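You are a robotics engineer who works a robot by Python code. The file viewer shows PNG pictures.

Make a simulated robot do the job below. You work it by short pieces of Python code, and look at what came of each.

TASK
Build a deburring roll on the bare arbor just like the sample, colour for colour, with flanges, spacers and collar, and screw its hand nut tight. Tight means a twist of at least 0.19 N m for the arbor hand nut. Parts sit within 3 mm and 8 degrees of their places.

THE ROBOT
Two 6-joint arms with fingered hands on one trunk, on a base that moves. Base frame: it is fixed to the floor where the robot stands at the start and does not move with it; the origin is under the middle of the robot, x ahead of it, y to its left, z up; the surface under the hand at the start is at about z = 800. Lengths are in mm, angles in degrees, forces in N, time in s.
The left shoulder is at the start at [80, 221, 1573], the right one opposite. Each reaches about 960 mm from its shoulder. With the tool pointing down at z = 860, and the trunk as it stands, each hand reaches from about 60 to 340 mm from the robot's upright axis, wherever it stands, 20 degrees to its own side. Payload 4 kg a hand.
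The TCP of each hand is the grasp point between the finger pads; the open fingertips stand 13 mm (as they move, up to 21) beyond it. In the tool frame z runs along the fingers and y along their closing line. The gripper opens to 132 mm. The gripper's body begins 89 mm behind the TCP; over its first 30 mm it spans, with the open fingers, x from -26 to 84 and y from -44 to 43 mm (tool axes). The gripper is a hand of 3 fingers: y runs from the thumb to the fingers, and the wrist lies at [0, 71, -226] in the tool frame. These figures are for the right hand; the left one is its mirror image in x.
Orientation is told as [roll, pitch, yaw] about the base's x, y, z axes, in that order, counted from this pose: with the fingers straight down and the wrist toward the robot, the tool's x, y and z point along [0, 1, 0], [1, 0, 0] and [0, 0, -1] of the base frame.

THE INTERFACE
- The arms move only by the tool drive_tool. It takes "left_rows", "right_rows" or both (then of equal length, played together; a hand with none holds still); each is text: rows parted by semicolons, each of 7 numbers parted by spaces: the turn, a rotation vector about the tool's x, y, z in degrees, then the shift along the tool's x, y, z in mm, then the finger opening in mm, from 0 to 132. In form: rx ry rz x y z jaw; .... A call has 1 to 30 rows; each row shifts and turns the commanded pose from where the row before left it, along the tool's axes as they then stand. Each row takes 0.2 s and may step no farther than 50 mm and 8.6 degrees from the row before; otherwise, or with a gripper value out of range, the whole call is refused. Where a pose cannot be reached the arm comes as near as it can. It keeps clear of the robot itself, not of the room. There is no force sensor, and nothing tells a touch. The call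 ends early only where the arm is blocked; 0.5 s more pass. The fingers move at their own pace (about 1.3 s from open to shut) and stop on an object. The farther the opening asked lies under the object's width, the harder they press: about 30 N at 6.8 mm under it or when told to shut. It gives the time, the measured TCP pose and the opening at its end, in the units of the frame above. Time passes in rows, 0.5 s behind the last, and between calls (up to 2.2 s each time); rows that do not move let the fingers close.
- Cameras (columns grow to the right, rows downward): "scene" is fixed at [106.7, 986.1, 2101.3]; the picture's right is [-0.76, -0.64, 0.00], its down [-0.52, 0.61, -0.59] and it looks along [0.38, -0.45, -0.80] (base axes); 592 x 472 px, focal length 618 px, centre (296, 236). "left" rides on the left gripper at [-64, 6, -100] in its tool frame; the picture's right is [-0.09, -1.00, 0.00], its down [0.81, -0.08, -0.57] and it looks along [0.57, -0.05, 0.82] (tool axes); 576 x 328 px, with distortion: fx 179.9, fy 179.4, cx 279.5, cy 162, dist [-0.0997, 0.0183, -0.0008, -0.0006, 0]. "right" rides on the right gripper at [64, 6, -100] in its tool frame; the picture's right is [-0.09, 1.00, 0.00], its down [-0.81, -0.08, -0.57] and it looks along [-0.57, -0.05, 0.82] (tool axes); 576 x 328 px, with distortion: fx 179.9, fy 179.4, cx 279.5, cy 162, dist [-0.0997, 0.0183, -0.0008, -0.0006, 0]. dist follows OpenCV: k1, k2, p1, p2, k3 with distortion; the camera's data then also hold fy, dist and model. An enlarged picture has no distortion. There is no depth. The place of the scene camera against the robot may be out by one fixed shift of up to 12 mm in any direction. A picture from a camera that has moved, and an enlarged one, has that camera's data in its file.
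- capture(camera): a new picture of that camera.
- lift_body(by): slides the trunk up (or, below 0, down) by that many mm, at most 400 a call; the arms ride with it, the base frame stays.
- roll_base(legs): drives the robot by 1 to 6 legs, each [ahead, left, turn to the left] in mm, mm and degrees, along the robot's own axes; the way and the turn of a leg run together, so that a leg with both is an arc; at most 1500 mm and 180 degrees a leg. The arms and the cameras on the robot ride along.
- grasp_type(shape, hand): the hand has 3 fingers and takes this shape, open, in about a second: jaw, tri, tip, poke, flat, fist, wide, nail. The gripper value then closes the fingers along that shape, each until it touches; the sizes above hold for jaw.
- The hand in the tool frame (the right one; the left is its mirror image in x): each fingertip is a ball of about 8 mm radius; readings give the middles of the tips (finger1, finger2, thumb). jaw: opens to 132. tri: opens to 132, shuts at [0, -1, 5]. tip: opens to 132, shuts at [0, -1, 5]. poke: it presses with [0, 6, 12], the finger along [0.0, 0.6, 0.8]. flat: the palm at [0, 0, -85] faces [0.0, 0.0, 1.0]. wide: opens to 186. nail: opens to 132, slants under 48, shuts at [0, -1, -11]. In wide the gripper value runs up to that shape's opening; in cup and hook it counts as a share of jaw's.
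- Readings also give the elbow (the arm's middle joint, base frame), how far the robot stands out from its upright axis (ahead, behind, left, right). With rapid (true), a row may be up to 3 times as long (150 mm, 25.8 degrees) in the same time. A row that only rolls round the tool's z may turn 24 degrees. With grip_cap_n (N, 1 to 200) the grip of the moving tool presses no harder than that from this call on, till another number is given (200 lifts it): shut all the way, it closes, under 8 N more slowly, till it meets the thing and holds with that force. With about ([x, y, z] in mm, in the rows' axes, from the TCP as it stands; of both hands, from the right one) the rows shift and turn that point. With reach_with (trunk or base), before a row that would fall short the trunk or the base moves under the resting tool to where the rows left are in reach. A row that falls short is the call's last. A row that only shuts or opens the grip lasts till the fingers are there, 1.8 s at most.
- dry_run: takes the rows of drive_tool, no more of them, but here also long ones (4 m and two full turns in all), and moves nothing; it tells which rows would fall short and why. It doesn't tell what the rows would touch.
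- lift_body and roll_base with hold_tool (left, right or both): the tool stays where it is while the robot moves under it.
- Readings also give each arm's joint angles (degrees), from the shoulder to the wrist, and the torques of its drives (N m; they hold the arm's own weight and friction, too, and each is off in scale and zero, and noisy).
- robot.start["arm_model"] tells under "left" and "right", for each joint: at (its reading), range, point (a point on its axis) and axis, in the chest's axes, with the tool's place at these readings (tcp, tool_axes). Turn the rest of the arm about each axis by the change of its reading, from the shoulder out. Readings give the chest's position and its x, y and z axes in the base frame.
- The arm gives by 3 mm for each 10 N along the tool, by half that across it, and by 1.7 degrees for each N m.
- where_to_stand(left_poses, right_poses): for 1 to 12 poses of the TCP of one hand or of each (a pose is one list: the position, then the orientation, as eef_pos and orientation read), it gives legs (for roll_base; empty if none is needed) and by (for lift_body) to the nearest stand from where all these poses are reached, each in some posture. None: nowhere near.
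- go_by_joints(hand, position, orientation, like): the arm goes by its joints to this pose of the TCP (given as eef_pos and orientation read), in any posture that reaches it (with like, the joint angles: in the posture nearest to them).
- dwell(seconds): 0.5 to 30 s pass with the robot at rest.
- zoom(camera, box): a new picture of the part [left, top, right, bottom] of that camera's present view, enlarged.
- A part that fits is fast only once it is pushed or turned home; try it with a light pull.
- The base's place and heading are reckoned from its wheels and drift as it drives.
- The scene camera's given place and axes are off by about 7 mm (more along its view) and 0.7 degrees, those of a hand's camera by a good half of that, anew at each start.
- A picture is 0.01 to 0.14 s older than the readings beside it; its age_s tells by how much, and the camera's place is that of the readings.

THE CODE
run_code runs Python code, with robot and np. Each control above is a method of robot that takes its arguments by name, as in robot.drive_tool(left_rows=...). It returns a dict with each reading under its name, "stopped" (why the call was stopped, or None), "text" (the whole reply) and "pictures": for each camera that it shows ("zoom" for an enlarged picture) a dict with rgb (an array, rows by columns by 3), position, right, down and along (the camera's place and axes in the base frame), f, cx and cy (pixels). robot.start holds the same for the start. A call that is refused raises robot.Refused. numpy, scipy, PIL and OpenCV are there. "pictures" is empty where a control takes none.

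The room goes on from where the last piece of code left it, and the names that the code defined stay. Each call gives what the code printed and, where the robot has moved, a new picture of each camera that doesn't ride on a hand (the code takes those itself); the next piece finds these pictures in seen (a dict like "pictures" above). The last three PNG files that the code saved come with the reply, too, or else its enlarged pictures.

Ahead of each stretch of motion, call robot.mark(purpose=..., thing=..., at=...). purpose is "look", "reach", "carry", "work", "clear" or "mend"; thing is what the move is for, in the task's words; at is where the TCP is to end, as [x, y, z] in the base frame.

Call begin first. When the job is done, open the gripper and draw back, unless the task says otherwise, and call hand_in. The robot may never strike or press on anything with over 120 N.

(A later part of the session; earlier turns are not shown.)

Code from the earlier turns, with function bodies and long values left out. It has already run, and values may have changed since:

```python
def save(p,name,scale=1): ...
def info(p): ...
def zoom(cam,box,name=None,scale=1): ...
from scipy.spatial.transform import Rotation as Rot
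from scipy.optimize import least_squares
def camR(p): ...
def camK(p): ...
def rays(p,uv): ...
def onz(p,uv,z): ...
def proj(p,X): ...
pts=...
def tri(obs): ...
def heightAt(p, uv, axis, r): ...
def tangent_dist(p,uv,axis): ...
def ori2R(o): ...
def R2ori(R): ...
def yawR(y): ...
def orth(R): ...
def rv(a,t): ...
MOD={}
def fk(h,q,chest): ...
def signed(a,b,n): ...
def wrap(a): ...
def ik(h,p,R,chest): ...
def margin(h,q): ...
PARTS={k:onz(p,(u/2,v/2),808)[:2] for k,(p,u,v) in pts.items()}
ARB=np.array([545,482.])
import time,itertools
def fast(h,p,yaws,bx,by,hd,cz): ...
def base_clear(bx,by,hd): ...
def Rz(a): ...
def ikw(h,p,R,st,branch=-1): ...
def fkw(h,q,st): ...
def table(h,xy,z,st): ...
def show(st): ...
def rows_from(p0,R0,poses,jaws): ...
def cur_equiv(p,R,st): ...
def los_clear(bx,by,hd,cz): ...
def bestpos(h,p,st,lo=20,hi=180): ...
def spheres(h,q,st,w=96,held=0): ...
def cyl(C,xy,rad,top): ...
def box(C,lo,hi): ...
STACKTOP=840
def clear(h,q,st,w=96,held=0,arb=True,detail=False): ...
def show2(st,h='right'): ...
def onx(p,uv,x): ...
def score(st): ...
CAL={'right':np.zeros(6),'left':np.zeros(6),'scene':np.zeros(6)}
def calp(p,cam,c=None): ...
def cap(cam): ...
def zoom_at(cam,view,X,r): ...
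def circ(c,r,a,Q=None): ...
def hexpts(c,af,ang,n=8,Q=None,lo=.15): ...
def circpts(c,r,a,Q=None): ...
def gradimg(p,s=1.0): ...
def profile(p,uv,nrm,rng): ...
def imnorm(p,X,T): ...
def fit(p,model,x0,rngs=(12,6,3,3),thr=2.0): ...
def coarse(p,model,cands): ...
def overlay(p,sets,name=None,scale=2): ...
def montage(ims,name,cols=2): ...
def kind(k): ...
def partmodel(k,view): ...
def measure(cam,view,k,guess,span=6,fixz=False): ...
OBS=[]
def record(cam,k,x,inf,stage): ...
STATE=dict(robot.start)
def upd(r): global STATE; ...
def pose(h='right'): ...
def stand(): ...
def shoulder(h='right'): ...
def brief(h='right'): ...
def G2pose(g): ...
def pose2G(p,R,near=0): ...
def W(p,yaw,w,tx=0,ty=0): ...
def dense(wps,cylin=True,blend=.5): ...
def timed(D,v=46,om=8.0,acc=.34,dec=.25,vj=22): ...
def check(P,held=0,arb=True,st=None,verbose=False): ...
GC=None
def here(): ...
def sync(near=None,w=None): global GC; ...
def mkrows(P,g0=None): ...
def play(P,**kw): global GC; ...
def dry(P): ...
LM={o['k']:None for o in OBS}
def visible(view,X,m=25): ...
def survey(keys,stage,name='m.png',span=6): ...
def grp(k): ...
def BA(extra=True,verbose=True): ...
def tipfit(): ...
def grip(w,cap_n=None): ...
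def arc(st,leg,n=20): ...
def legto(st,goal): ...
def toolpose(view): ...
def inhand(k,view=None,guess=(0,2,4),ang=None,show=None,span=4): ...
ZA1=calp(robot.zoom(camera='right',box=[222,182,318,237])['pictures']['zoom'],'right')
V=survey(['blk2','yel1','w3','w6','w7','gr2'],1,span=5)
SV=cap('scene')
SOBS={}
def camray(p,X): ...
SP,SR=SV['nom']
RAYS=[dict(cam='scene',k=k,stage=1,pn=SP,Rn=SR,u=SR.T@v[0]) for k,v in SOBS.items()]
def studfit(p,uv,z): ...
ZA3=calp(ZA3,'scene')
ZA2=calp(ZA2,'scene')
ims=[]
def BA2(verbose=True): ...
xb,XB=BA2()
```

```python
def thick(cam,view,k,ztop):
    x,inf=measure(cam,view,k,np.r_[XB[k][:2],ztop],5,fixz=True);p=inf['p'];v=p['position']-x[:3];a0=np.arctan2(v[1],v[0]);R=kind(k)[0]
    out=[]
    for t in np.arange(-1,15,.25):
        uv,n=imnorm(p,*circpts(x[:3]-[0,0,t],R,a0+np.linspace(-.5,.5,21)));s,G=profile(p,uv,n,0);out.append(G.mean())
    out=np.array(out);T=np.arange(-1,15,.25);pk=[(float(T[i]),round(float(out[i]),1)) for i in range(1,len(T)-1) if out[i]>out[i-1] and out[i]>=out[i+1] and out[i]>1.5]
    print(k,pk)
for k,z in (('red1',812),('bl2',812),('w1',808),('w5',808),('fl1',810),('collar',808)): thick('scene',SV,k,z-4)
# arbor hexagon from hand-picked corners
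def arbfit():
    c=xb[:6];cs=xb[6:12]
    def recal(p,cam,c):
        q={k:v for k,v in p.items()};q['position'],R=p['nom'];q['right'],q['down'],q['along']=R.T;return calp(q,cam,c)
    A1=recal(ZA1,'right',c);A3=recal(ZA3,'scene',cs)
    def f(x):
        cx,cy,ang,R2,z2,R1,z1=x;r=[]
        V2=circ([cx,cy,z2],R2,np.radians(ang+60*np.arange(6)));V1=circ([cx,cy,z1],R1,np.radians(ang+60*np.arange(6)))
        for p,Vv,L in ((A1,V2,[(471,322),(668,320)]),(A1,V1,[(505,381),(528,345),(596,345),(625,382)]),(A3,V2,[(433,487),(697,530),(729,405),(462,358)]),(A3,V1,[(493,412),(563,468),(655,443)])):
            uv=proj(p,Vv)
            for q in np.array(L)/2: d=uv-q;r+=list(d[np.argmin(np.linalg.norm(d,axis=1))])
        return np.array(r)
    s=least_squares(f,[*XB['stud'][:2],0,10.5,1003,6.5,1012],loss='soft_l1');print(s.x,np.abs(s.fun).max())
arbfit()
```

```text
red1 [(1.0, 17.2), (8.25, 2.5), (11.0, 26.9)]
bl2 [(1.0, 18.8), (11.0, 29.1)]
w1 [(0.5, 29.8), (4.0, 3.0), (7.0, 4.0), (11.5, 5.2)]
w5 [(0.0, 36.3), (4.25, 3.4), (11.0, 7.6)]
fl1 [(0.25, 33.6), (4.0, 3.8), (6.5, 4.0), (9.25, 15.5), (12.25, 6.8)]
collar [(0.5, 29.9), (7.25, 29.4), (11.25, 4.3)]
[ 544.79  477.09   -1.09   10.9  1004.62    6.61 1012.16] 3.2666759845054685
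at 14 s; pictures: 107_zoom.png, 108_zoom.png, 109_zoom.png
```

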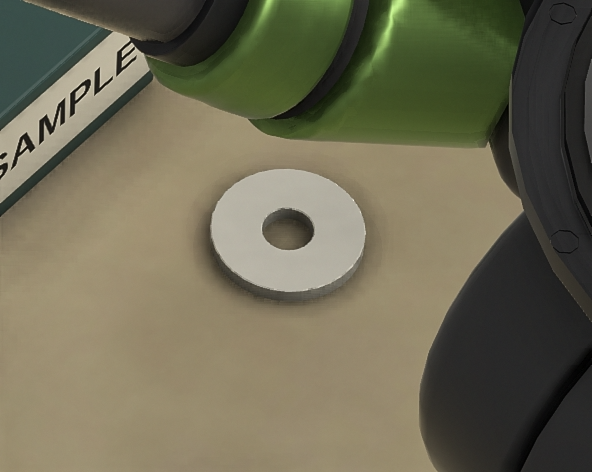

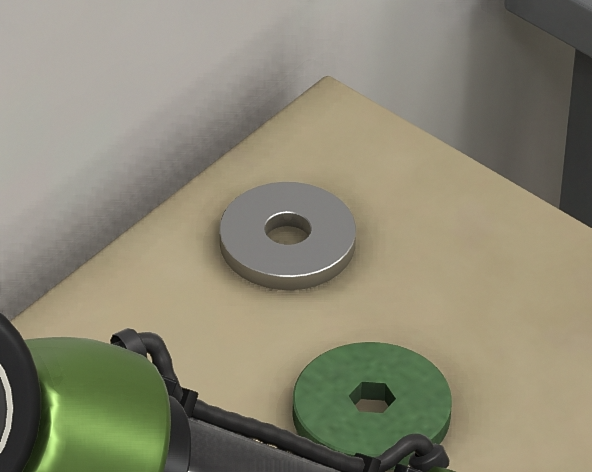

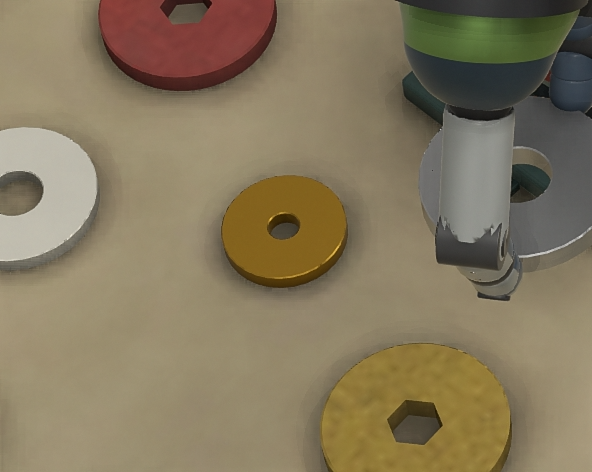

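```python
import inspect
TH=lambda k:10 if k[:2]=='fl' else 8 if (k[0]=='w' or k=='collar') else 18 if k=='nut' else 12
def BA2(verbose=True):
    O=OBS+RAYS;keys=sorted({o['k'] for o in O});ix={k:i for i,k in enumerate(keys)};X0=np.zeros((len(keys),3))
    for o in O:
        if 'c' in o: X0[ix[o['k']]]=o['pn']+o['Rn']@o['c']
        elif not X0[ix[o['k']]].any():
            d=o['Rn']@o['u'];X0[ix[o['k']]]=o['pn']+d*((1032 if o['k']=='stud' else 810)-o['pn'][2])/d[2]
    views=sorted({tuple(np.round(o['pn'],1)) for o in O if o['cam']=='right'});iv={k:i for i,k in enumerate(views)};nv=len(views)
    I=np.array([ix[o['k']] for o in O]);J=np.array([iv.get(tuple(np.round(o['pn'],1)),nv) for o in O]);isS=np.array([o['cam']=='scene' for o in O]);st0=np.array([o['stage']==0 for o in O])
    PN=np.array([o['pn'] for o in O]);RN=np.array([o['Rn'] for o in O]);hasd=np.array(['c' in o for o in O]);U=np.array([o['c']/np.linalg.norm(o['c']) if 'c' in o else o['u'] for o in O]);DD=np.array([np.linalg.norm(o['c']) if 'c' in o else 1 for o in O]);GR=np.array([grp(o['k']) for o in O])
    flat=np.array([k!='stud' and k!='nut' for k in keys]);T=np.array([TH(k) for k in keys]);n0=20
    def f(x):
        c=x[:6];cs=x[6:12];sc=x[12:16];zt=x[16];dr=x[17:20];X=x[n0:n0+X0.size].reshape(-1,3);N=np.r_[x[n0+X0.size:].reshape(-1,6),np.zeros((1,6))]
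        r=[c[:3]/2.5,c[3:]/.3,cs[:3]/6,cs[3:]/.5,sc/.012,dr/[5,5,.5],[(zt-ZTAB)/.5],N[:,:3].ravel()/.55,N[:,3:].ravel()/.1]
        C=np.where(isS[:,None],cs,c);XX=X[I].copy();XX[st0]=(XX[st0]-[500,200,0])@Rz(dr[2]).T+[500+dr[0],200+dr[1],0]
        Rc=Rot.from_rotvec(N[J,3:],degrees=True).as_matrix()@RN@Rot.from_rotvec(C[:,3:],degrees=True).as_matrix()
        pc=np.einsum('nji,nj->ni',Rc,XX-PN-N[J,:3]-np.einsum('nij,nj->ni',RN,C[:,:3]));d=(pc*U).sum(1)
        r.append((pc-U*d[:,None])/np.where(isS,.35,.1+d*.0008)[:,None]);r.append(((d-DD*(1+sc[GR]))/(DD*.006))[hasd])
        r.append(((X[:,2]-zt-T)/.2)[flat])
        return np.concatenate([np.ravel(a) for a in r])
    x0=np.zeros(n0);x0[16]=800
    s=least_squares(f,np.r_[x0,X0.ravel(),np.zeros(nv*6)],loss='soft_l1');x=s.x;sd=np.sqrt(np.diag(np.linalg.inv(s.jac.T@s.jac)))
    X={k:x[n0+3*i:n0+3+3*i] for k,i in ix.items()}
    if verbose: print('cal',x[:6],'sd',sd[:6],'\nscene',x[6:12],'scale%',x[12:16]*100,'ztab %.2f'%x[16],'drift',x[17:20],'cost %.1f n %d'%(s.cost,len(O)),'\nstud',X['stud'],sd[n0+3*ix['stud']:][:3])
    return x,X
ZTAB=800.3
def recalib(verbose=True):
    global xb,XB,ARB,STUDZ
    xb,XB=BA2(verbose);CAL['right']=xb[:6];CAL['scene']=xb[6:12];ARB=XB['stud'][:2].copy();STUDZ=XB['stud'][2]
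recalib()
def cmdpose_probe():
    t=robot.dry_run(right_rows='0 0 0 0 0 0 %.1f'%GC[6])['text'];import re,ast
    F=np.array(ast.literal_eval(re.search(r'right fingertips.*?: (\[\[.*\]\])',t).group(1)));p,R=G2pose(GC)
    return (F-(np.array(STATE['right_fingertips'])@R.T+p)).mean(0)
x,inf=inhand('fl2',guess=(0,3,3));print('in hand',x,inf['inl'],'cam-based tool',inf['tp'],'GC',GC,'probe',cmdpose_probe())
OFF=x[:3].copy()
yaw=-55
def over(off,yaw,ztop):  # TCP so that the part's top-face centre is on the axis at ztop
    return np.r_[ARB,ztop]-yawR(yaw)@off
a=over(OFF,yaw,1050);b=over(OFF,yaw,STUDZ-1)
P=timed(dense([here(),W(a,yaw,0),W(b,yaw,0)],cylin=False,blend=[(.12,.3)]),v=35,dec=.1)
print(P.round(1));check(P,held=1,arb=False);dry(P)
```

```text
cal [-0.32 -1.64 -2.13 -0.12 -0.16 -0.24] sd [0.8  0.98 0.98 0.16 0.16 0.22] 
scene [-2.3   7.08  6.84  0.37  0.2  -0.11] scale% [-0.74 -0.29  0.   -1.03] ztab 800.32 drift [-0.01  0.39  0.17] cost 17.6 n 41 
stud [ 544.48  477.28 1032.6 ] [1.44 1.17 1.07]
in hand [-0.1   3.6   2.67  0.87  0.16 11.84  0.  ] 0.9711538461538461 cam-based tool [ 653.88  517.15 1054.09] GC [ 654.5  517.8 1056.1  -57.8   -0.     0.4    0. ] probe [ 1.16  1.61 -2.37]
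[[ 648.4  515.8 1055.9  -57.6   -0.     0.4    0. ]
 [ 631.6  510.1 1055.4  -57.2   -0.     0.3    0. ]
 [ 608.   502.2 1054.7  -56.6   -0.     0.2    0. ]
 [ 587.   495.2 1054.   -56.1   -0.     0.2    0. ]
 [ 569.3  489.3 1053.5  -55.7   -0.     0.1    0. ]
 [ 554.7  484.4 1053.   -55.3   -0.     0.     0. ]
 [ 543.8  480.7 1050.   -55.    -0.     0.     0. ]
 [ 542.5  480.3 1041.7  -55.     0.     0.     0. ]
 [ 542.5  480.3 1036.3  -55.     0.     0.     0. ]
 [ 542.5  480.3 1034.3  -55.     0.     0.     0. ]]
rows 10 min margin 9.4 @6 min clear 149.5 @0 max dq [3. 3. 0. 3. 1. 1. 1.]
every row is in reach
at 14 s; pictures: scene, 111_zoom.png
```

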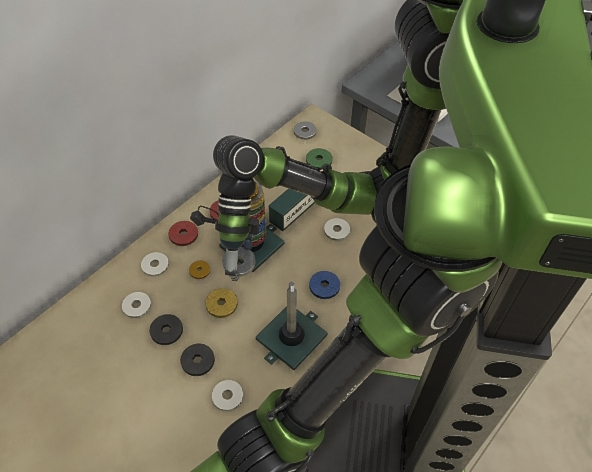

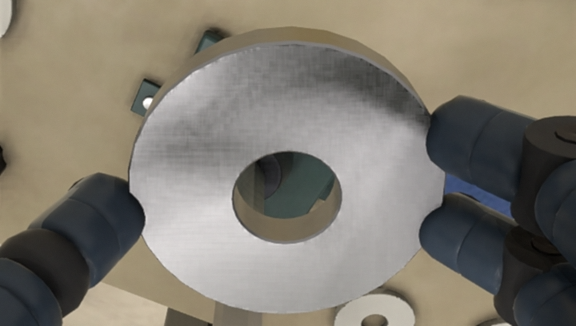

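```python
GC[:3]=inf['tp']
a=over(OFF,yaw,1052);b=over(OFF,yaw,STUDZ+14)
P=timed(dense([here(),W(a,yaw,0),W(b,yaw,0)],cylin=False,blend=[(.3,.8)]),v=35,dec=.15)
robot.mark(purpose='carry',thing='flange',at=list(b.round()))
play(P)
def arborview(k,guess=None,name='m.png'):
    x,inf=inhand(k,guess=OFF if guess is None else guess,span=2);p=inf['p']
    S=np.r_[ARB,STUDZ];a=np.linspace(0,2*np.pi,40,endpoint=False)
    ph=zoom_at('right',cap('right'),inf['c'],15);sv=cap('scene');ps=zoom_at('scene',sv,inf['c'],30)
    hole=(circ(inf['c'],x[5],a) if kind(k)[1]=='c' else hexpts(inf['c'],x[5],inf['ang'])[0])
    montage([overlay(ph,[(proj(ph,circ(S,5,a)),'cyan'),(proj(ph,hole),'magenta')]),overlay(ps,[(proj(ps,circ(S,5,a)),'cyan'),(proj(ps,hole),'magenta')])],name,1)
    print('in hand',x,round(inf['inl'],2),'centre',inf['c'],'axis off',inf['c'][:2]-ARB,'n',inf['n']*57.3,'ang %.1f'%inf['ang'],'tool',inf['tp'])
    return x,inf,ph,ps
x,inf,ph,ps=arborview('fl2')
```

```text
t 16.0 at [ 542.5  480.3 1049.3  -55.     0.     0.     0. ] err [ 2.2   1.21  1.43 -0.1  -0.1  -0.1 ] w 59.8 chest z 1496.8
in hand [-0.08  3.08  2.77  0.46  0.11 11.82  0.  ] 0.77 centre [ 546.1   479.72 1046.13] axis off [1.62 2.44] n [ 0.27 -0.18 57.3 ] ang 34.9 tool [ 544.4   482.3  1048.89]
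at 16 s; pictures: scene, m.png
```

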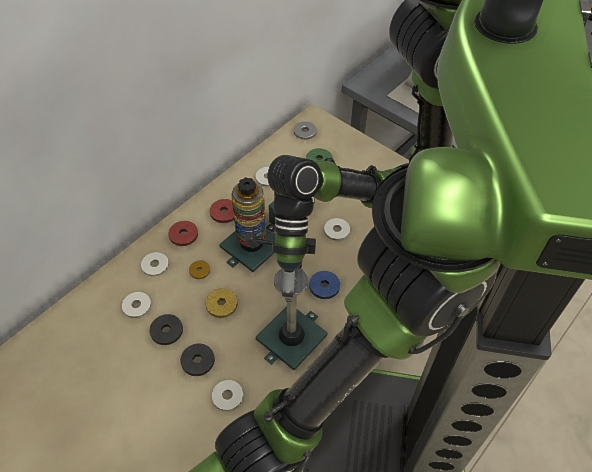

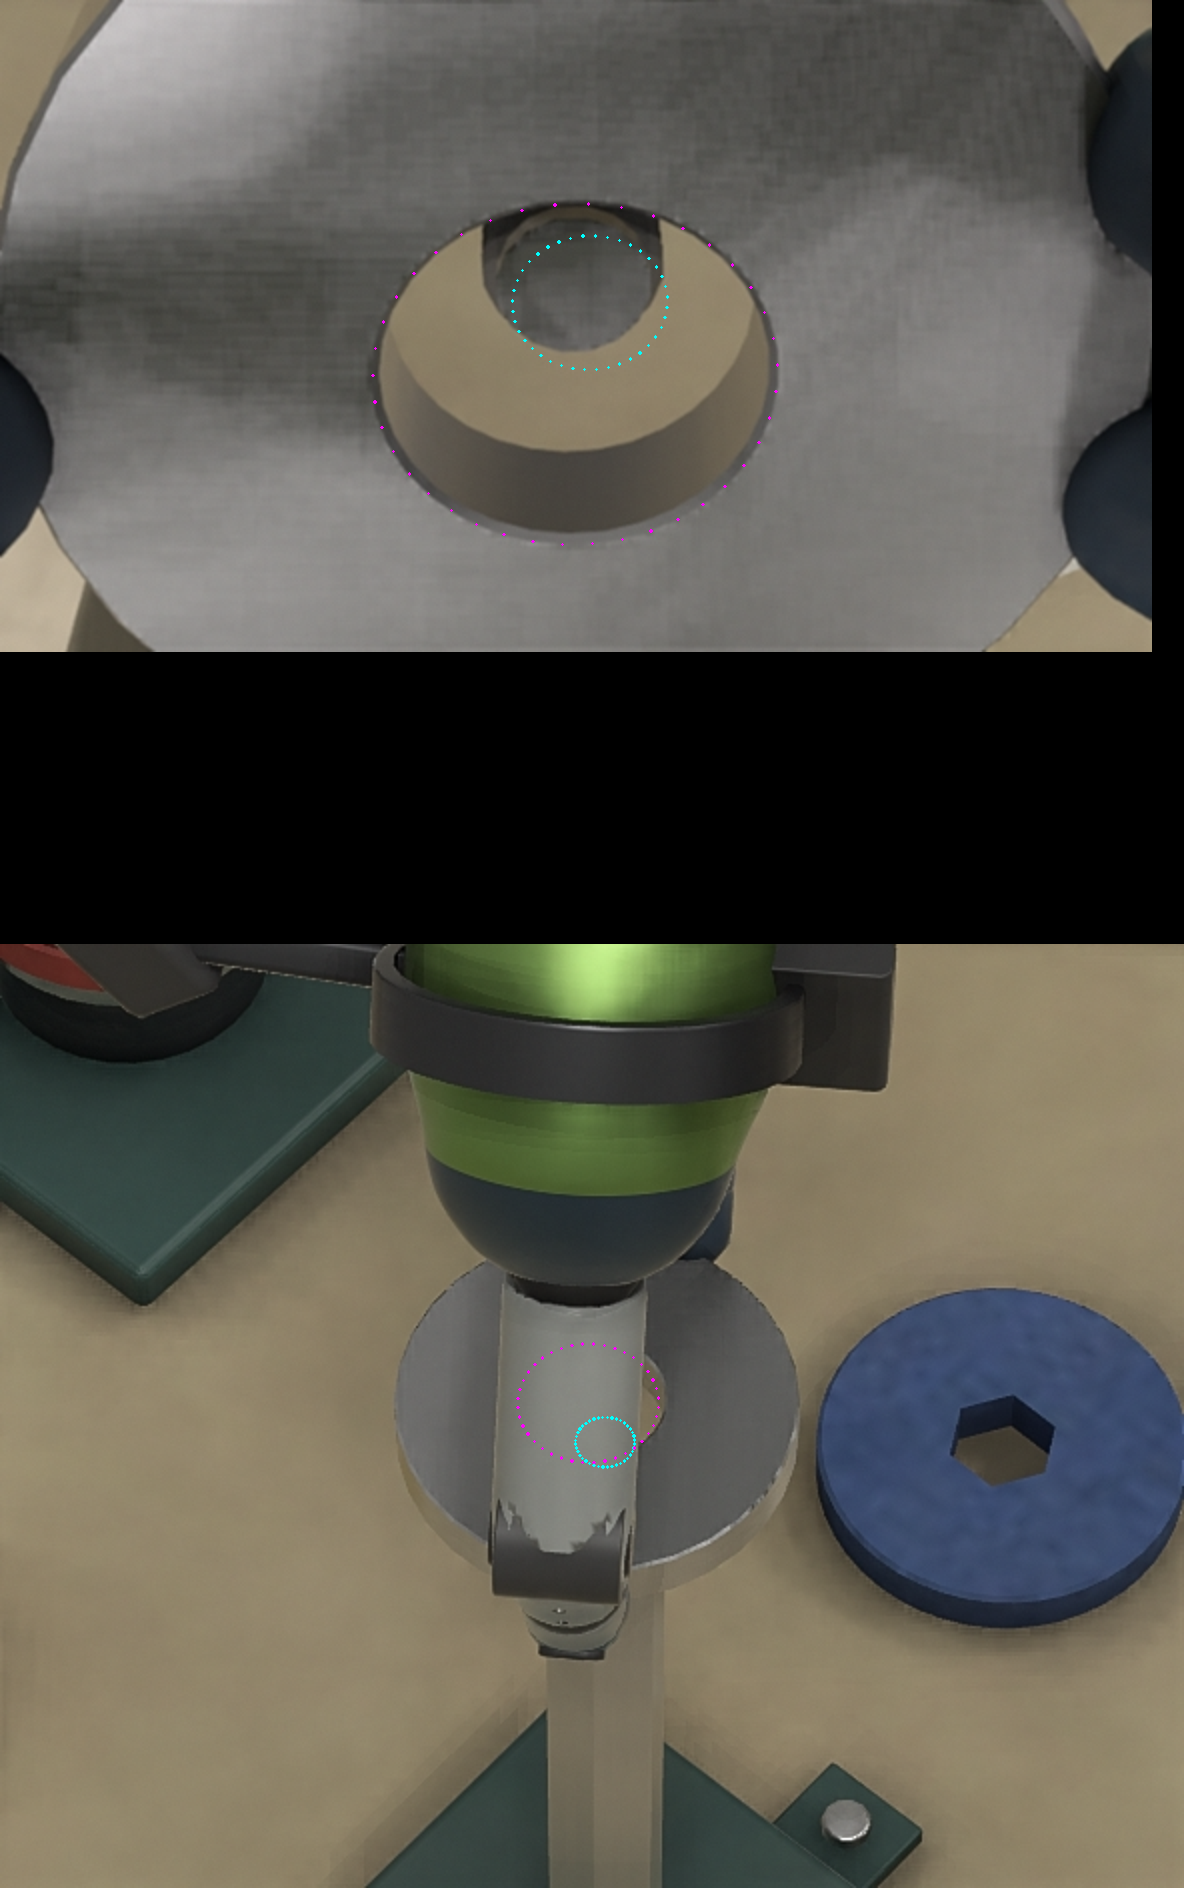

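```python
def lineup(k,show='m.png'):
    """relative pose of the held part to the stud from both cameras; returns world offset of part centre from the axis, and its top height"""
    V=cap('right');x,inf=inhand(k,V,guess=OFF,span=2);c=inf['c'];S=np.r_[ARB,STUDZ]
    ph=zoom_at('right',V,c,15);v=ph['position']-S;a0=np.arctan2(v[1],v[0])
    a=a0+np.pi+np.linspace(-1.25,1.25,26)
    def m(y):
        P,T=circpts([y[0],y[1],STUDZ],5.0,a);Q=[];TT=[]
        for s in (1,-1):
            for dz in (1.5,2.,2.5,3.): Q.append([y[0]+5.9*np.cos(a0+s*1.5),y[1]+5.9*np.sin(a0+s*1.5),STUDZ-dz]);TT.append([0,0,1.])
        return np.r_[P,Q],np.r_[T,TT]
    g=np.arange(-3.6,3.7,.3);y=coarse(ph,m,[[S[0]+i,S[1]+j] for i in g for j in g]);y,i1=fit(ph,m,y,(4,3,2),thr=1.2)
    S1=np.r_[y,STUDZ];u1=S1-ph['position'];u1/=np.linalg.norm(u1)
    sv=cap('scene');R=kind(k)[0];ps=zoom_at('scene',sv,c,R+6);vv=ps['position']-c;b0=np.arctan2(vv[1],vv[0]);ch=1.0 if kind(k)[1]=='h' else .5
    def m2(y):
        P,T=circpts([y[0],y[1],c[2]-ch*.5],R-ch*.3,b0+np.linspace(1.6,2*np.pi-1.6,40));P2,T2=circpts([y[0],y[1],c[2]-TH(k)+ch],R,b0+np.linspace(-1.5,1.5,40))
        return np.r_[P,P2],np.r_[T,T2]
    g=np.arange(-3.5,3.6,.5);y2=coarse(ps,m2,[[c[0]+i,c[1]+j] for i in g for j in g]);y2,i2=fit(ps,m2,y2,(3,2,2))
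    C2=np.r_[y2,c[2]];u2=C2-ps['position'];u2/=np.linalg.norm(u2)
    M1=np.eye(3)-np.outer(u1,u1);M2=np.eye(3)-np.outer(u2,u2);w1=1/.2**2 if i1['inl']>.55 else 0;w2=1/.4**2 if i2['inl']>.35 else 0
    d=np.linalg.solve(w1*M1+w2*M2+np.eye(3)/1.0,w1*M1@(S-S1)+w2*M2@(C2-c))
    off=c+d-S
    print(k,'in hand',x.round(2),'inl %.2f'%inf['inl'],'| hand-cam shift',(S-S1)[:2],'inl %.2f'%i1['inl'],'| scene shift',(C2-c)[:2],'inl %.2f'%i2['inl'],'| d',d,'-> off',off,'tilt',(inf['n'][:2]*57.3).round(1),'ang %.1f'%inf['ang'])
    hole=(circ(c,x[5],np.linspace(0,6.28,40)) if kind(k)[1]=='c' else hexpts(c,x[5],inf['ang'])[0])
    if show: montage([overlay(ph,[(i1['uv'],'cyan'),(proj(ph,hole),'magenta')],scale=1),overlay(ps,[(i2['uv'],'magenta')],scale=1).resize((409,326))],show)
    return dict(off=off,x=x,inf=inf,tool=inf['tp']+d,ok=w1>0,ok2=w2>0,S1=S1,ph=ph)
LU=lineup('fl2')
```

```text
fl2 in hand [-0.09  3.08  2.78  0.45  0.13 11.81  0.  ] inl 0.79 | hand-cam shift [-0.69 -1.63] inl 0.94 | scene shift [-0.48 -1.67] inl 0.69 | d [-0.53 -1.48  0.32] -> off [ 1.09  0.96 13.84] tilt [ 0.3 -0.2] ang 34.9
at 16 s; pictures: m.png
```

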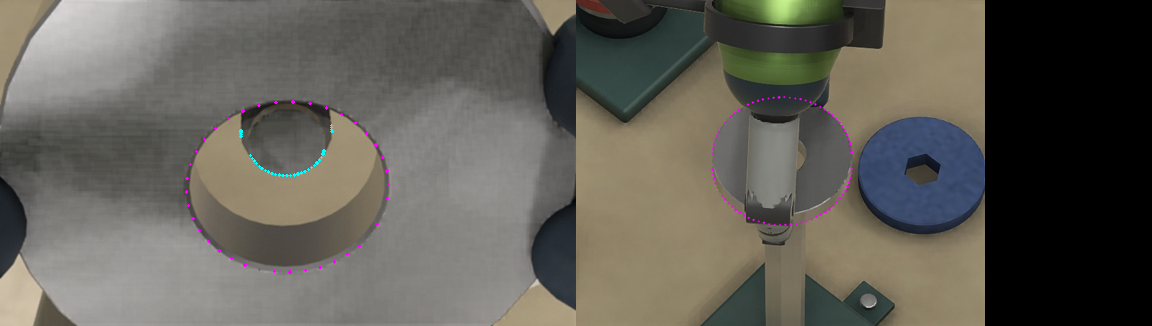

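```python
def lower(LU,ztop,dyaw=0,v=14,w=None):
    g=here();tool=LU['tool'];c=np.r_[ARB,STUDZ]+LU['off'];rel=c-tool
    new=np.r_[ARB,ztop]-Rz(dyaw)@rel;d=new-tool
    a=g.copy();a[:2]+=d[:2];a[2]-=7;a[3]+=dyaw;b=a.copy();b[2]=g[2]+d[2]
    P=timed(dense([g,a,b],cylin=False,blend=[(.6,.1)]),v=v,om=3,acc=.3,dec=.25);check(P,arb=False)
    return P
P=lower(LU,958);print(P[:,:3].round(1))
robot.mark(purpose='carry',thing='flange',at=list(P[-1,:3].round()))
tq=STATE['right_joint torques'];play(P);print(tq,STATE['right_joint torques'])
V=cap('right');x,inf=inhand('fl2',V,guess=OFF,span=2);print(x,inf['inl'],inf['c'],inf['tp'])
montage([inf['im'],overlay(V,[],scale=1)],'m.png')
```

```text
rows 10 min margin 9.7 @0 min clear 103.3 @9 max dq [0. 1. 0. 2. 0. 2. 1.]
[[ 542.1  480.  1046.9]
 [ 541.5  479.4 1040.6]
 [ 541.4  479.3 1030.1]
 [ 541.4  479.3 1016.6]
 [ 541.4  479.3 1002.8]
 [ 541.4  479.3  989.1]
 [ 541.4  479.3  976.9]
 [ 541.4  479.3  968.2]
 [ 541.4  479.3  962.8]
 [ 541.4  479.3  960.8]]
t 18.4 at [541.4 479.3 960.8 -55.    0.    0.    0. ] err [ 2.19  1.57  0.77 -0.1  -0.1  -0.1 ] w 59.5 chest z 1496.8
[-0.74, 2.96, -1.01, 6.7, 0.07, 0.35, 0.24] [-1.26, 2.74, -0.74, 6.55, 0.31, 0.28, 0.33]
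[-0.06  3.26  2.79  0.23 -0.16 11.96  0.  ] 0.5480769230769231 [545.8  478.71 959.41] [543.98 481.43 962.18]
at 18 s; pictures: scene, m.png
```

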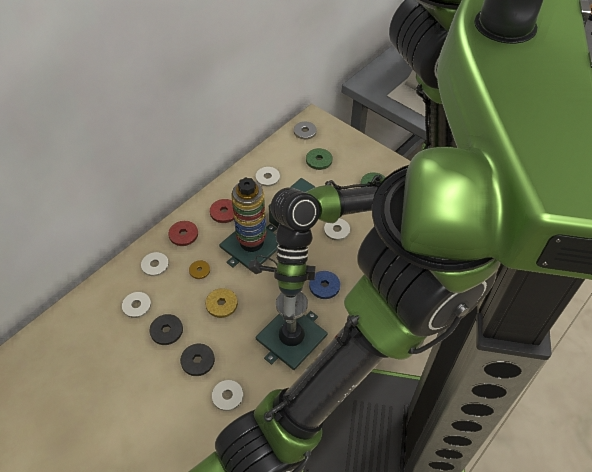

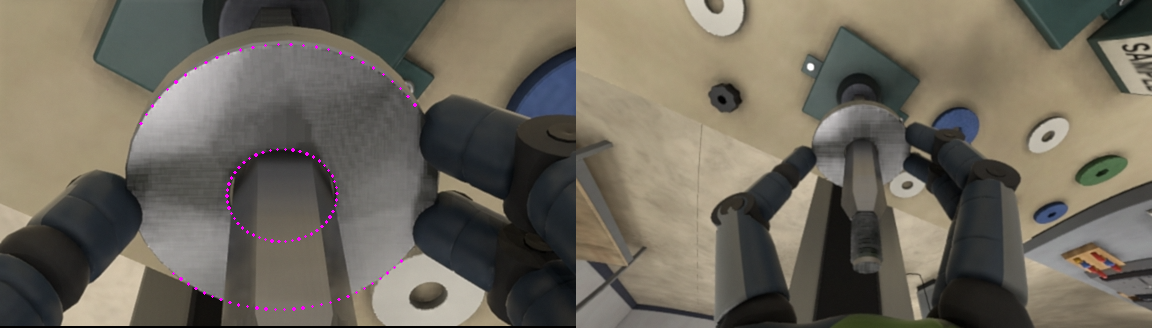

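```python
robot.mark(purpose='clear',thing='flange',at=list(GC[:3].round()))
grip(92)
def stackview(name='s.png',extra=[]):
    sv=cap('scene');a=proj(sv,np.r_[ARB,STUDZ+5]);b=proj(sv,np.r_[ARB,820])
    ps=calp(robot.zoom(camera='scene',box=[int(b[0]-49),int(a[1]-8),int(b[0]+49),int(a[1]+70)])['pictures']['zoom'],'scene')
    return ps
ps=stackview();V=cap('right');ph=zoom_at('right',V,np.r_[ARB,850],60)
a=np.linspace(0,6.28,50)
montage([overlay(ps,[(proj(ps,circ(np.r_[ARB,850],34,a)),'magenta')],scale=1),overlay(ph,[(proj(ph,circ(np.r_[ARB,850],34,a)),'magenta')],scale=1)],'m.png')
```

```text
t 19.8 at [541.4 479.3 960.8 -55.    0.    0.   92. ] err [ 1.89  1.97  1.17 -0.1  -0.1  -0.1 ] w 91.8 chest z 1496.8
tips [[12.0, 54.3, 4.8], [-11.9, 52.3, 4.4], [0.2, -54.9, 3.9]]
at 20 s; pictures: scene, m.png
```

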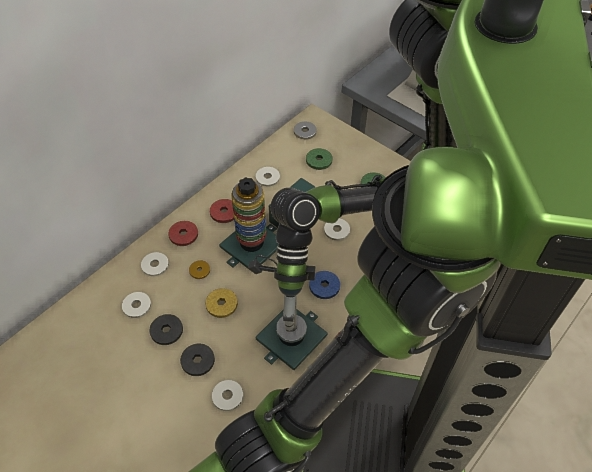

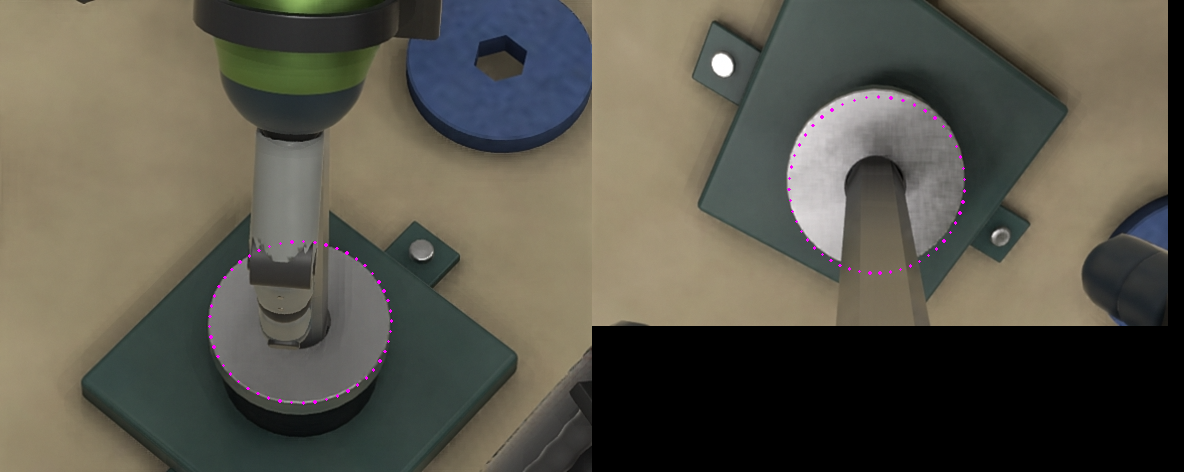

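```python
from scipy.interpolate import BSpline
from scipy.optimize import minimize
SAMP=np.array([791.,343.5]);WALL=1024
_m=MOD['right'];L1=np.linalg.norm(_m['pt'][3]-_m['pt'][1]);L2=np.linalg.norm(_m['pt'][5]-_m['pt'][3])
def GR_(G):
    y=np.radians(G[:,3]);c,s=np.cos(y),np.sin(y);Z=np.zeros_like(c)
    R=np.stack([np.c_[-s,c,Z],np.c_[c,s,Z],np.c_[Z,Z,Z-1]],-1)
    return R@Rot.from_rotvec(np.c_[G[:,4:6],Z],degrees=True).as_matrix()
def vik(G,st):
    bx,by,hd,cz=st;R=GR_(G);S=np.r_[np.array([bx,by])+Rz(hd)[:2,:2]@[77,-221.5],cz]
    Wp=G[:,:3]+R@np.array([0,71,-226.]);D=Wp-S;d0=np.linalg.norm(D,axis=1);d=np.minimum(d0,L1+L2-.5)
    az=np.arctan2(D[:,1],D[:,0]);el=np.arctan2(D[:,2],np.hypot(D[:,0],D[:,1]))
    a=np.arccos((L1*L1+d*d-L2*L2)/(2*L1*d));b=np.arccos(np.clip((L2*L2+d*d-L1*L1)/(2*L2*d),-1,1));e1=el-a;e2=el+b+np.radians(6.3)
    vec=lambda e:np.c_[np.cos(e)*np.cos(az),np.cos(e)*np.sin(az),np.sin(e)]
    E=S+L1*vec(e1);f=vec(e2);u=vec(e2+np.pi/2);n=np.cross(u,f);h=R@np.array([0,-.639,.769])
    q6=-np.degrees(np.arccos(np.clip((f*h).sum(1),-1,1)));q5=-np.degrees(np.arctan2((h*n).sum(1),-(h*u).sum(1)))
    k=np.cross(f,h);k/=np.linalg.norm(k,axis=1)[:,None];xx=R[:,:,0];q7=np.degrees(np.arctan2(-(np.cross(k,xx)*h).sum(1),(k*xx).sum(1)))
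    q=np.c_[-wrap(np.degrees(az)-hd),np.degrees(e1)+90-6,0*az,np.degrees(a+b)+12.1,-q5,q6,-q7]
    return q,S,E,Wp,R,d0
st=stand();Gt=np.array([GC,W([900,300,813],-130,0),W([600,100,900],100,0),W([545,477,1050],200,0)])
print(vik(Gt,st)[0]);print(np.array([ikw('right',*G2pose(g),st) for g in Gt]));print(STATE['right_joint angles'])
```

```text
[[ -32.9   -20.32    0.    125.66   34.42  -85.12  121.56]
 [  23.69    1.97    0.     79.91   32.18  -55.54  124.38]
 [  45.31  -41.26   -0.    126.81  -37.79  -70.95 -107.04]
 [ -58.05  -14.74    0.    137.    -37.45 -102.35 -126.61]]
[[ -33.31  -20.34    0.    125.75   34.53  -84.66  121.78]
 [  23.75    1.92    0.     80.15   32.49  -55.4   124.15]
 [  46.08  -41.3     0.    126.81  -37.96  -70.2  -107.43]
 [ -58.45  -14.68    0.    137.04  -37.82 -102.32 -126.31]]
[-32.7, -20.6, 0.0, 126.2, 34.6, -85.0, 121.5]
at 20 s; pictures: none, as the robot has not moved
```

```python
RNG=MOD['right']['rng']
def vspheres(G,st,held):
    q,S,E,Wp,R,d0=vik(G,st);n=len(G);t=G[:,6]/2+8 if not held else np.full(n,held+6.);kn=.55*t+33;L=[];r=[]
    for x,s in ((12,1),(-12,1),(0,-1)):
        for y,z,rr in ((t,5,9),((t+kn)/2,-10,9.5),(kn,-25,12),(kn*.7+9,-47,12),(kn*.35+20,-70,12)): L.append(np.c_[np.full(n,x),s*y,np.full(n,z)]);r.append(rr)
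    for c in [(0,3,-130,44),(0,28,-165,42),(0,50,-195,42),(0,71,-226,52),(68,6,-108,22),(45,6,-120,14),(-40,3,-125,20)]: L.append(np.tile(c[:3],(n,1)));r.append(c[3])
    if held:
        for a in np.arange(0,6.28,.524): L.append(np.tile([(held-8)*np.cos(a),(held-8)*np.sin(a),6],(n,1)));r.append(8)
    C=np.einsum('nij,nkj->nki',R,np.stack(L,1))+G[:,None,:3];nh=len(r);tt=np.linspace(0,1,7)[None,:,None]
    C=np.concatenate([C,S+(E-S)[:,None]*tt,E[:,None]+(Wp-E)[:,None]*tt],1);r=np.array(r+[62]*6+[72]+[60,50,46,40,40,42,50])
    return q,C,r,nh,d0
def vclear(G,st,held=0):
    q,C,r,nh,d0=vspheres(G,st,held);n,k,_=C.shape;F=C.reshape(-1,3);sh=lambda v:v.reshape(n,k)-r
    out={'sample':np.minimum(sh(cyl(F,SAMP,38,1013)),sh(cyl(F,SAMP,24,1039))).min(1),'wall':sh(WALL-F[:,0]).min(1),'sign':sh(box(F,(758,122,790),(816,260,862))).min(1)}
    out['stud']=np.minimum(sh(cyl(F,ARB,6,STUDZ)),sh(cyl(F,ARB,11,1008))).min(1);out['stack']=sh(cyl(F,ARB,38,STACKTOP)).min(1);out['table']=sh(F[:,2]-813).min(1)
    i=[0,1,3,4,5,6];mg=np.minimum(q[:,i]-RNG[i,0],RNG[i,1]-q[:,i]);mg=np.c_[mg,(L1+L2-d0)*1.2,-q[:,5]-12]
    return q,mg.min(1),out
WANT=dict(sample=25,wall=20,sign=30,stud=18,stack=20,table=45)
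def plan(g0,g1,held=0,up=60,down=40,nfree=3,zmid=None,wmid=None,verbose=True,v=46,dec=.2):
    st=stand();S=shoulder();hd=st[2]
    def toc(g): d=g[:2]-S;return np.r_[np.hypot(*d),hd+wrap(np.degrees(np.arctan2(d[1],d[0]))-hd),g[2:]]
    a=toc(g0);b=toc(g1);a1=a.copy();a1[2]+=up;b1=b.copy();b1[2]+=down
    nc=nfree+4;kn=np.r_[[0]*4,np.linspace(0,1,nc-2)[1:-1],[1]*4];u=np.linspace(0,1,70);Bm=BSpline.design_matrix(u,kn,3).toarray();Bd=BSpline.design_matrix(np.linspace(0,1,400),kn,3).toarray()
    base=np.array([a1+(b1-a1)*t for t in np.linspace(0,1,nfree+2)[1:-1]]);base[:,2]=np.maximum(base[:,2],zmid or 0);base[:,6]=g1[6] if wmid is None else wmid
    SC=np.array([40,8,40,10,4])
    def path(x,B):
        M=base.copy();M[:,:5]+=x.reshape(nfree,5)*SC;D=B@np.vstack([a,a1,M,b1,b]);r,an=D[:,0].copy(),np.radians(D[:,1]);D[:,0]=S[0]+r*np.cos(an);D[:,1]=S[1]+r*np.sin(an);return D
    q,mg,cl=vclear(np.array([g0,g1]),st,held)
    D0=path(np.zeros(nfree*5),Bm)
    def cost(x):
        D=path(x,Bm);q,mg_,c=vclear(D,st,held);d=np.diff(D,axis=0);lin=np.linalg.norm(d[:,:3],axis=1)/46;rot=np.linalg.norm(d[:,3:6],axis=1)/8
        J=((lin**4+rot**4+1e-12)**.25).sum()+.15*(lin+rot).sum()+.02*np.abs(np.diff(q,axis=0)).sum()/8+.02*(D[:,4]**2).mean()*(4 if held else 1)
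        dd=np.diff(d,axis=0);J+=12*((dd[:,:3]/46)**2).sum()+12*((dd[:,3:5]/8)**2).sum()
        e0=np.linalg.norm(D[:,:2]-g0[:2],axis=1);e1=np.linalg.norm(D[:,:2]-g1[:2],axis=1)
        for k in c:
            want=np.minimum(WANT[k],np.minimum(cl[k][0]-1+.3*e0,cl[k][1]-1+.3*e1));J+=.03*(np.maximum(want-c[k],0)**2).sum()
        want=np.minimum(8,np.minimum(mg[0]+.05*e0,mg[1]+.05*e1));J+=.3*(np.maximum(want-mg_,0)**2).sum()
        return J
    s=minimize(cost,np.zeros(nfree*5),method='L-BFGS-B',options=dict(maxiter=80,eps=1e-4))
    D=path(s.x,Bd);P=timed(D,v=v,dec=dec);report(P,held,D if verbose else None);return P
def report(P,held=0,D=None):
    q,mg,c=vclear(P if D is None else D,stand(),held);qq=vik(P,stand())[0]
    print('rows',len(P),'margin %.1f'%mg.min(),{k:int(v.min()) for k,v in c.items()},'zmax %.0f'%P[:,2].max(),'tilt %.0f'%np.abs(P[:,4]).max(),'max dq',np.abs(np.diff(qq,axis=0)).max(0).round())
def options(k,ys,w=94):
    G=np.array([W([*XB[k][:2],z],y,w) for y in ys for z in (813,860)]);q,mg,c=vclear(G,stand());c.pop('table')
    cm=np.array(list(c.values()));names=list(c)
    print(k,' '.join('%d:%d/%d%s'%(y,mg[2*i:2*i+2].min(),cm[:,2*i:2*i+2].min(),names[cm[:,2*i:2*i+2].min(1).argmin()][:2]) for i,y in enumerate(ys)))
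STACKTOP=850
options('red2',range(-160,-60,10))
G=np.array([W([*ARB,1052],y,60) for y in range(-95,-15,5)]);print(dict(zip(range(-95,-15,5),vclear(G,stand())[1].round())))
G=np.array([W([*ARB,1052],y,60) for y in range(165,255,5)]);print(dict(zip(range(165,255,5),vclear(G,stand())[1].round())))
x,inf=measure('scene',cap('scene'),'red2',np.r_[XB['red2'][:2],812],3,fixz=True);print(x,inf['inl'])
t0=time.time();P=plan(here(),W([*XB['red2'][:2],858],-125,94),up=110,down=50,zmid=1080);print(time.time()-t0);print(P.round(0))
```

```text
red2 -160:2/5sa -150:16/16sa -140:30/25sa -130:42/28wa -120:47/20wa -110:41/14wa -100:35/10wa -90:29/8wa -80:24/8wa -70:18/10wa
{-95: np.float64(3.0), -90: np.float64(5.0), -85: np.float64(6.0), -80: np.float64(6.0), -75: np.float64(6.0), -70: np.float64(7.0), -65: np.float64(8.0), -60: np.float64(8.0), -55: np.float64(9.0), -50: np.float64(10.0), -45: np.float64(9.0), -40: np.float64(6.0), -35: np.float64(3.0), -30: np.float64(0.0), -25: np.float64(-3.0), -20: np.float64(-6.0)}
{165: np.float64(-9.0), 170: np.float64(-6.0), 175: np.float64(-3.0), 180: np.float64(0.0), 185: np.float64(3.0), 190: np.float64(6.0), 195: np.float64(9.0), 200: np.float64(10.0), 205: np.float64(9.0), 210: np.float64(8.0), 215: np.float64(8.0), 220: np.float64(7.0), 225: np.float64(7.0), 230: np.float64(6.0), 235: np.float64(6.0), 240: np.float64(5.0), 245: np.float64(4.0), 250: np.float64(-2.0)}
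[924.97 309.57 812.    19.72  47.3 ] 0.8690476190476191
rows 17 margin 8.0 {'sample': 24, 'wall': 24, 'sign': 55, 'stud': 14, 'stack': 97, 'table': 31} zmax 1069 tilt 1 max dq [9. 4. 0. 8. 2. 8. 3.]
12.101874113082886
[[ 542.  479.  970.  -55.   -0.    0.   92.]
 [ 544.  478.  995.  -55.   -0.    0.   92.]
 [ 560.  472. 1031.  -58.   -0.    0.   92.]
 [ 596.  454. 1050.  -64.   -0.    0.   93.]
 [ 635.  430. 1050.  -72.   -0.    0.   93.]
 [ 673.  404. 1051.  -79.   -1.    0.   94.]
 [ 711.  381. 1060.  -86.   -1.    0.   94.]
 [ 752.  362. 1069.  -92.   -1.    0.   94.]
 [ 793.  345. 1062.  -98.   -1.    0.   94.]
 [ 830.  331. 1039. -103.   -1.    0.   94.]
 [ 861.  321. 1007. -109.   -1.    0.   94.]
 [ 887.  315.  970. -115.   -1.    0.   94.]
 [ 907.  311.  933. -120.   -0.    0.   94.]
 [ 919.  310.  902. -123.   -0.    0.   94.]
 [ 924.  309.  879. -125.   -0.    0.   94.]
 [ 926.  309.  864. -125.   -0.    0.   94.]
 [ 926.  309.  858. -125.    0.    0.   94.]]
at 20 s; pictures: 139_zoom.png
```

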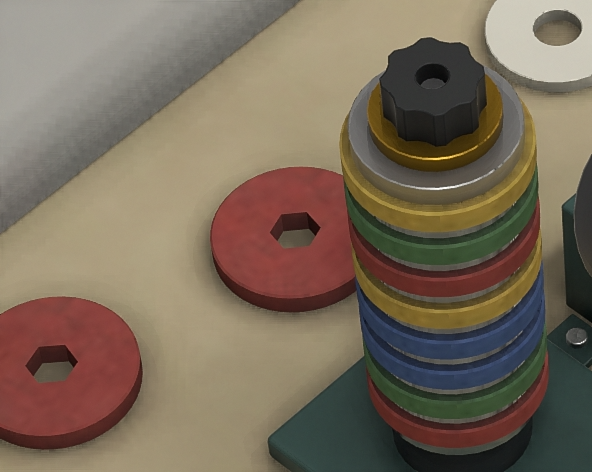

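```python
_vs=vspheres
def vclear(G,st,held=0):
    q,C,r,nh,d0=vspheres(G,st,held);n,k,_=C.shape;F=C.reshape(-1,3);sh=lambda v:v.reshape(n,k)-r
    T=G[:,:3]-[0,0,14]
    out={'sample':np.minimum(np.minimum(sh(cyl(F,SAMP,38,1013)),sh(cyl(F,SAMP,24,1039))).min(1),cyl(T,SAMP,24+40,1039)),'wall':sh(WALL-F[:,0]).min(1),'sign':np.minimum(sh(box(F,(758,122,790),(816,260,862))).min(1),box(T,(720,85,790),(855,300,862)))}
    out['stud']=np.minimum(sh(cyl(F,ARB,6,STUDZ)),sh(cyl(F,ARB,11,1008))).min(1);out['stack']=sh(cyl(F,ARB,38,STACKTOP)).min(1);out['table']=sh(F[:,2]-813).min(1)
    e=np.linalg.norm(G[:,:2]-ARB,axis=1);out['ring']=np.maximum(np.maximum(9-e,G[:,2]-(STUDZ+18)),e-75)
    i=[0,1,3,4,5,6];mg=np.minimum(q[:,i]-RNG[i,0],RNG[i,1]-q[:,i]);mg=np.c_[mg,(L1+L2-d0)*1.2,-q[:,5]-12]
    return q,mg.min(1),out
WANT.update(ring=2,stud=16)
P=plan(here(),W([*XB['red2'][:2],858],-125,94),up=125,down=60,zmid=1080);print(P.round(0));dry(P)
```

```text
rows 19 margin 7.9 {'sample': 24, 'wall': 24, 'sign': 55, 'stud': 14, 'stack': 97, 'table': 31, 'ring': -2} zmax 1085 tilt 1 max dq [7. 4. 0. 5. 2. 7. 4.]
[[ 541.  479.  970.  -55.   -0.    0.   92.]
 [ 543.  479.  993.  -55.   -0.    0.   92.]
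 [ 549.  479. 1030.  -56.   -0.    0.   92.]
 [ 569.  478. 1068.  -59.   -0.    0.   93.]
 [ 609.  474. 1084.  -65.   -0.    0.   93.]
 [ 652.  467. 1085.  -71.   -0.    0.   94.]
 [ 695.  458. 1084.  -76.   -0.    0.   94.]
 [ 737.  446. 1082.  -82.   -1.    0.   94.]
 [ 778.  431. 1080.  -87.   -1.    0.   94.]
 [ 819.  413. 1079.  -92.   -1.    0.   94.]
 [ 857.  396. 1068.  -97.   -1.    0.   94.]
 [ 881.  378. 1036. -104.   -1.    0.   94.]
 [ 897.  359. 1000. -110.   -1.    0.   94.]
 [ 909.  340.  963. -116.   -0.    0.   94.]
 [ 918.  325.  928. -121.   -0.    0.   94.]
 [ 923.  315.  899. -123.   -0.    0.   94.]
 [ 925.  311.  877. -125.   -0.    0.   94.]
 [ 926.  309.  864. -125.   -0.    0.   94.]
 [ 926.  309.  858. -125.    0.    0.   94.]]
every row is in reach
at 20 s; pictures: scene
```

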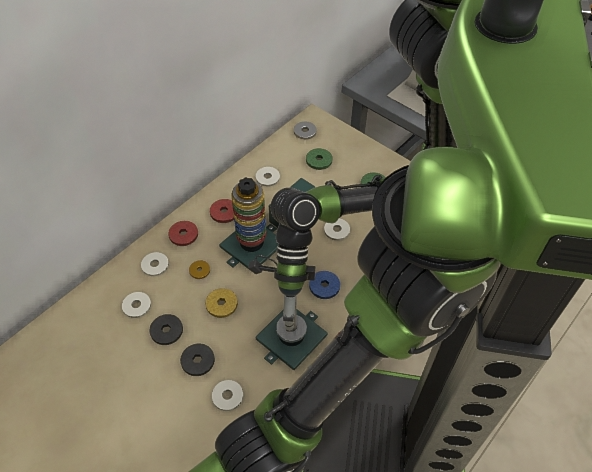

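```python
RAYS.append(dict(cam='right',k='stud',stage=1,pn=LU['ph']['nom'][0],Rn=LU['ph']['nom'][1],u=camray(LU['ph'],LU['S1'])))
GC[:3]+=[2.0,1.5,.8]
GONE={'fl2'}
def look(k,others=True,name='m.png'):
    V=cap('right');tp,tR=toolpose(V);ims=[];res=None
    for kk in [k]+([o for o in XB if o not in GONE and o not in (k,'stud','nut') and np.linalg.norm(XB[o][:2]-XB[k][:2])<260] if others else []):
        g=XB[kk].copy()
        if kk!=k and not visible(V,g,45): continue
        try: x,inf=measure('right',V,kk,g,4)
        except Exception as e: continue
        if inf['inl']>.8: record('right',kk,x,inf,1)
        if kk==k:
            x[:3]=inf['p']['position']+(x[:3]-inf['p']['position'])*(1+xb[12+grp(k)]);res=(x,inf);print(k,x,'inl %.2f'%inf['inl'],'vs map',x[:3]-g,'tool',tp,'tool-GC',tp-GC[:3])
    montage([res[1]['im'],overlay(V,[],scale=1)],name)
    return res[0],tp,tR
robot.mark(purpose='reach',thing='red disc',at=[926,309,813])
play(P);X,tp,tR=look('red2')
```

```text
t 24.0 at [ 925.7  309.2  858.  -125.     0.     0.    94. ] err [ 1.21  1.73 -0.6   0.2  -0.3   0.1 ] w 93.9 chest z 1497.2
red2 [924.01 310.86 812.06  19.87  47.6 ] inl 0.95 vs map [-1.68  1.69 -0.27] tool [927.45 310.4  855.93] tool-GC [ 1.76  1.23 -2.07]
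at 24 s; pictures: scene, m.png
```

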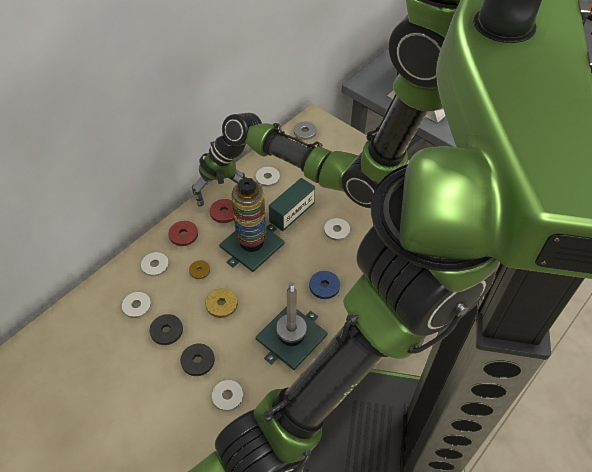

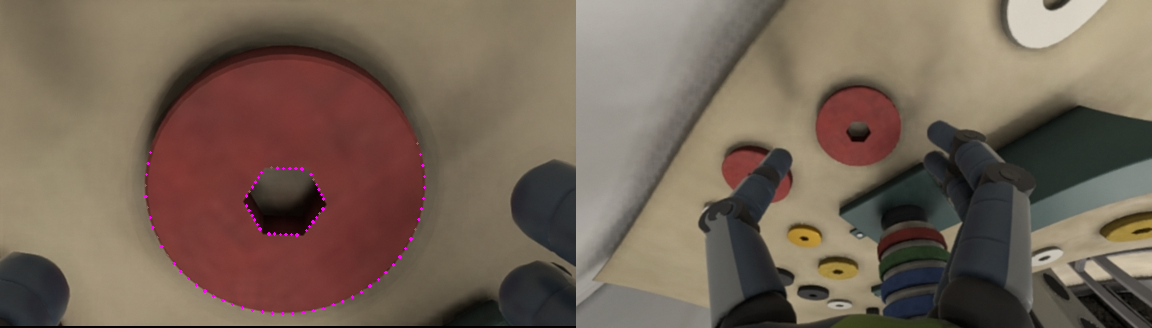

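```python
NAME={'fl':'flange','w':'spacer','red':'red disc','gr':'green disc','bl':'blue disc','yel':'yellow disc','collar':'collar','nut':'hand nut'}
def nm(k): return NAME[k.rstrip('0123456789')]
def pick(k,X,tp,tR,ztab=None,cap_n=15):
    global OFF
    zt=ztab if ztab is not None else (13.6 if TH(k)==12 else 12.7 if TH(k)==10 else 12.2)
    d=X[:3]-(tp+tR@np.array([0,2.2,zt-TH(k)]));g=here();a=g.copy();a[:3]+=d*[1,1,.45];b=g.copy();b[:3]+=d;b[6]=2*kind(k)[0]+14
    P=timed(dense([g,a,b],cylin=False),v=22,acc=.5,dec=.2);c=b.copy();c[6]=0
    robot.mark(purpose='reach',thing=nm(k),at=list(b[:3].round()))
    play(np.vstack([P,c]),grip_cap_n=cap_n)
    x,inf=inhand(k,guess=(0,3,zt-TH(k)),span=3);OFF=x[:3].copy();print('in hand',x,'inl %.2f'%inf['inl'],'ang %.1f'%inf['ang'],'tool',inf['tp'],'tips',STATE['right_fingertips']);inf['im'].save('m.png')
    return x,inf
x,inf=pick('red2',X,tp,tR)
ARBANG=-1.0
def placeyaw(k,inf,pref):
    if kind(k)[1]=='c': return pref
    y=GC[3]+ARBANG-inf['ang'];return y+60*np.round((pref-y)/60)
def carryplan(k,inf,pref,**kw):
    y=placeyaw(k,inf,pref);g1=W(over(OFF,y,STUDZ+TH(k)+5.5),y,0);print('place yaw %.1f'%y)
    return plan(here(),g1,held=kind(k)[0],**{**dict(up=70,down=14,zmid=1065,dec=.17),**kw})
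P=carryplan('red2',inf,-52);print(P.round(0))
```

```text
t 27.4 at [ 923.5  311.4  815.7 -125.     0.     0.     0. ] err [ 0.59  0.86 -0.21  0.2  -0.3   0.1 ] w 67.6 chest z 1497.2
in hand [-0.74  0.85  2.19  0.95  0.14 20.   22.63] inl 0.93 ang 48.0 tool [923.58 313.23 814.57] tips [[11.5, 41.6, 5.5], [-11.5, 42.5, 5.1], [-0.4, -44.1, 4.3]]
place yaw -54.0
rows 17 margin 8.7 {'sample': 24, 'wall': 26, 'sign': 53, 'stud': 15, 'stack': 178, 'table': -11, 'ring': 2} zmax 1063 tilt 0 max dq [5. 3. 0. 7. 1. 5. 2.]
[[ 923.  312.  825. -125.   -0.    0.    0.]
 [ 923.  318.  847. -124.   -0.    0.    0.]
 [ 919.  343.  876. -120.   -0.    0.    0.]
 [ 909.  381.  897. -114.   -0.    0.    0.]
 [ 891.  420.  911. -108.   -0.    0.    0.]
 [ 865.  452.  926. -101.   -0.    0.    0.]
 [ 830.  471.  946.  -95.   -0.    0.    0.]
 [ 792.  477.  969.  -89.   -0.    0.    0.]
 [ 753.  478.  991.  -84.   -0.    0.    0.]
 [ 714.  479. 1013.  -78.   -0.    0.    0.]
 [ 674.  479. 1033.  -72.   -0.    0.    0.]
 [ 636.  479. 1049.  -67.    0.    0.    0.]
 [ 603.  479. 1059.  -62.    0.    0.    0.]
 [ 576.  479. 1063.  -58.    0.    0.    0.]
 [ 557.  479. 1062.  -56.    0.    0.    0.]
 [ 546.  478. 1057.  -54.    0.    0.    0.]
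 [ 545.  478. 1052.  -54.    0.    0.    0.]]
at 27 s; pictures: scene, m.png
```

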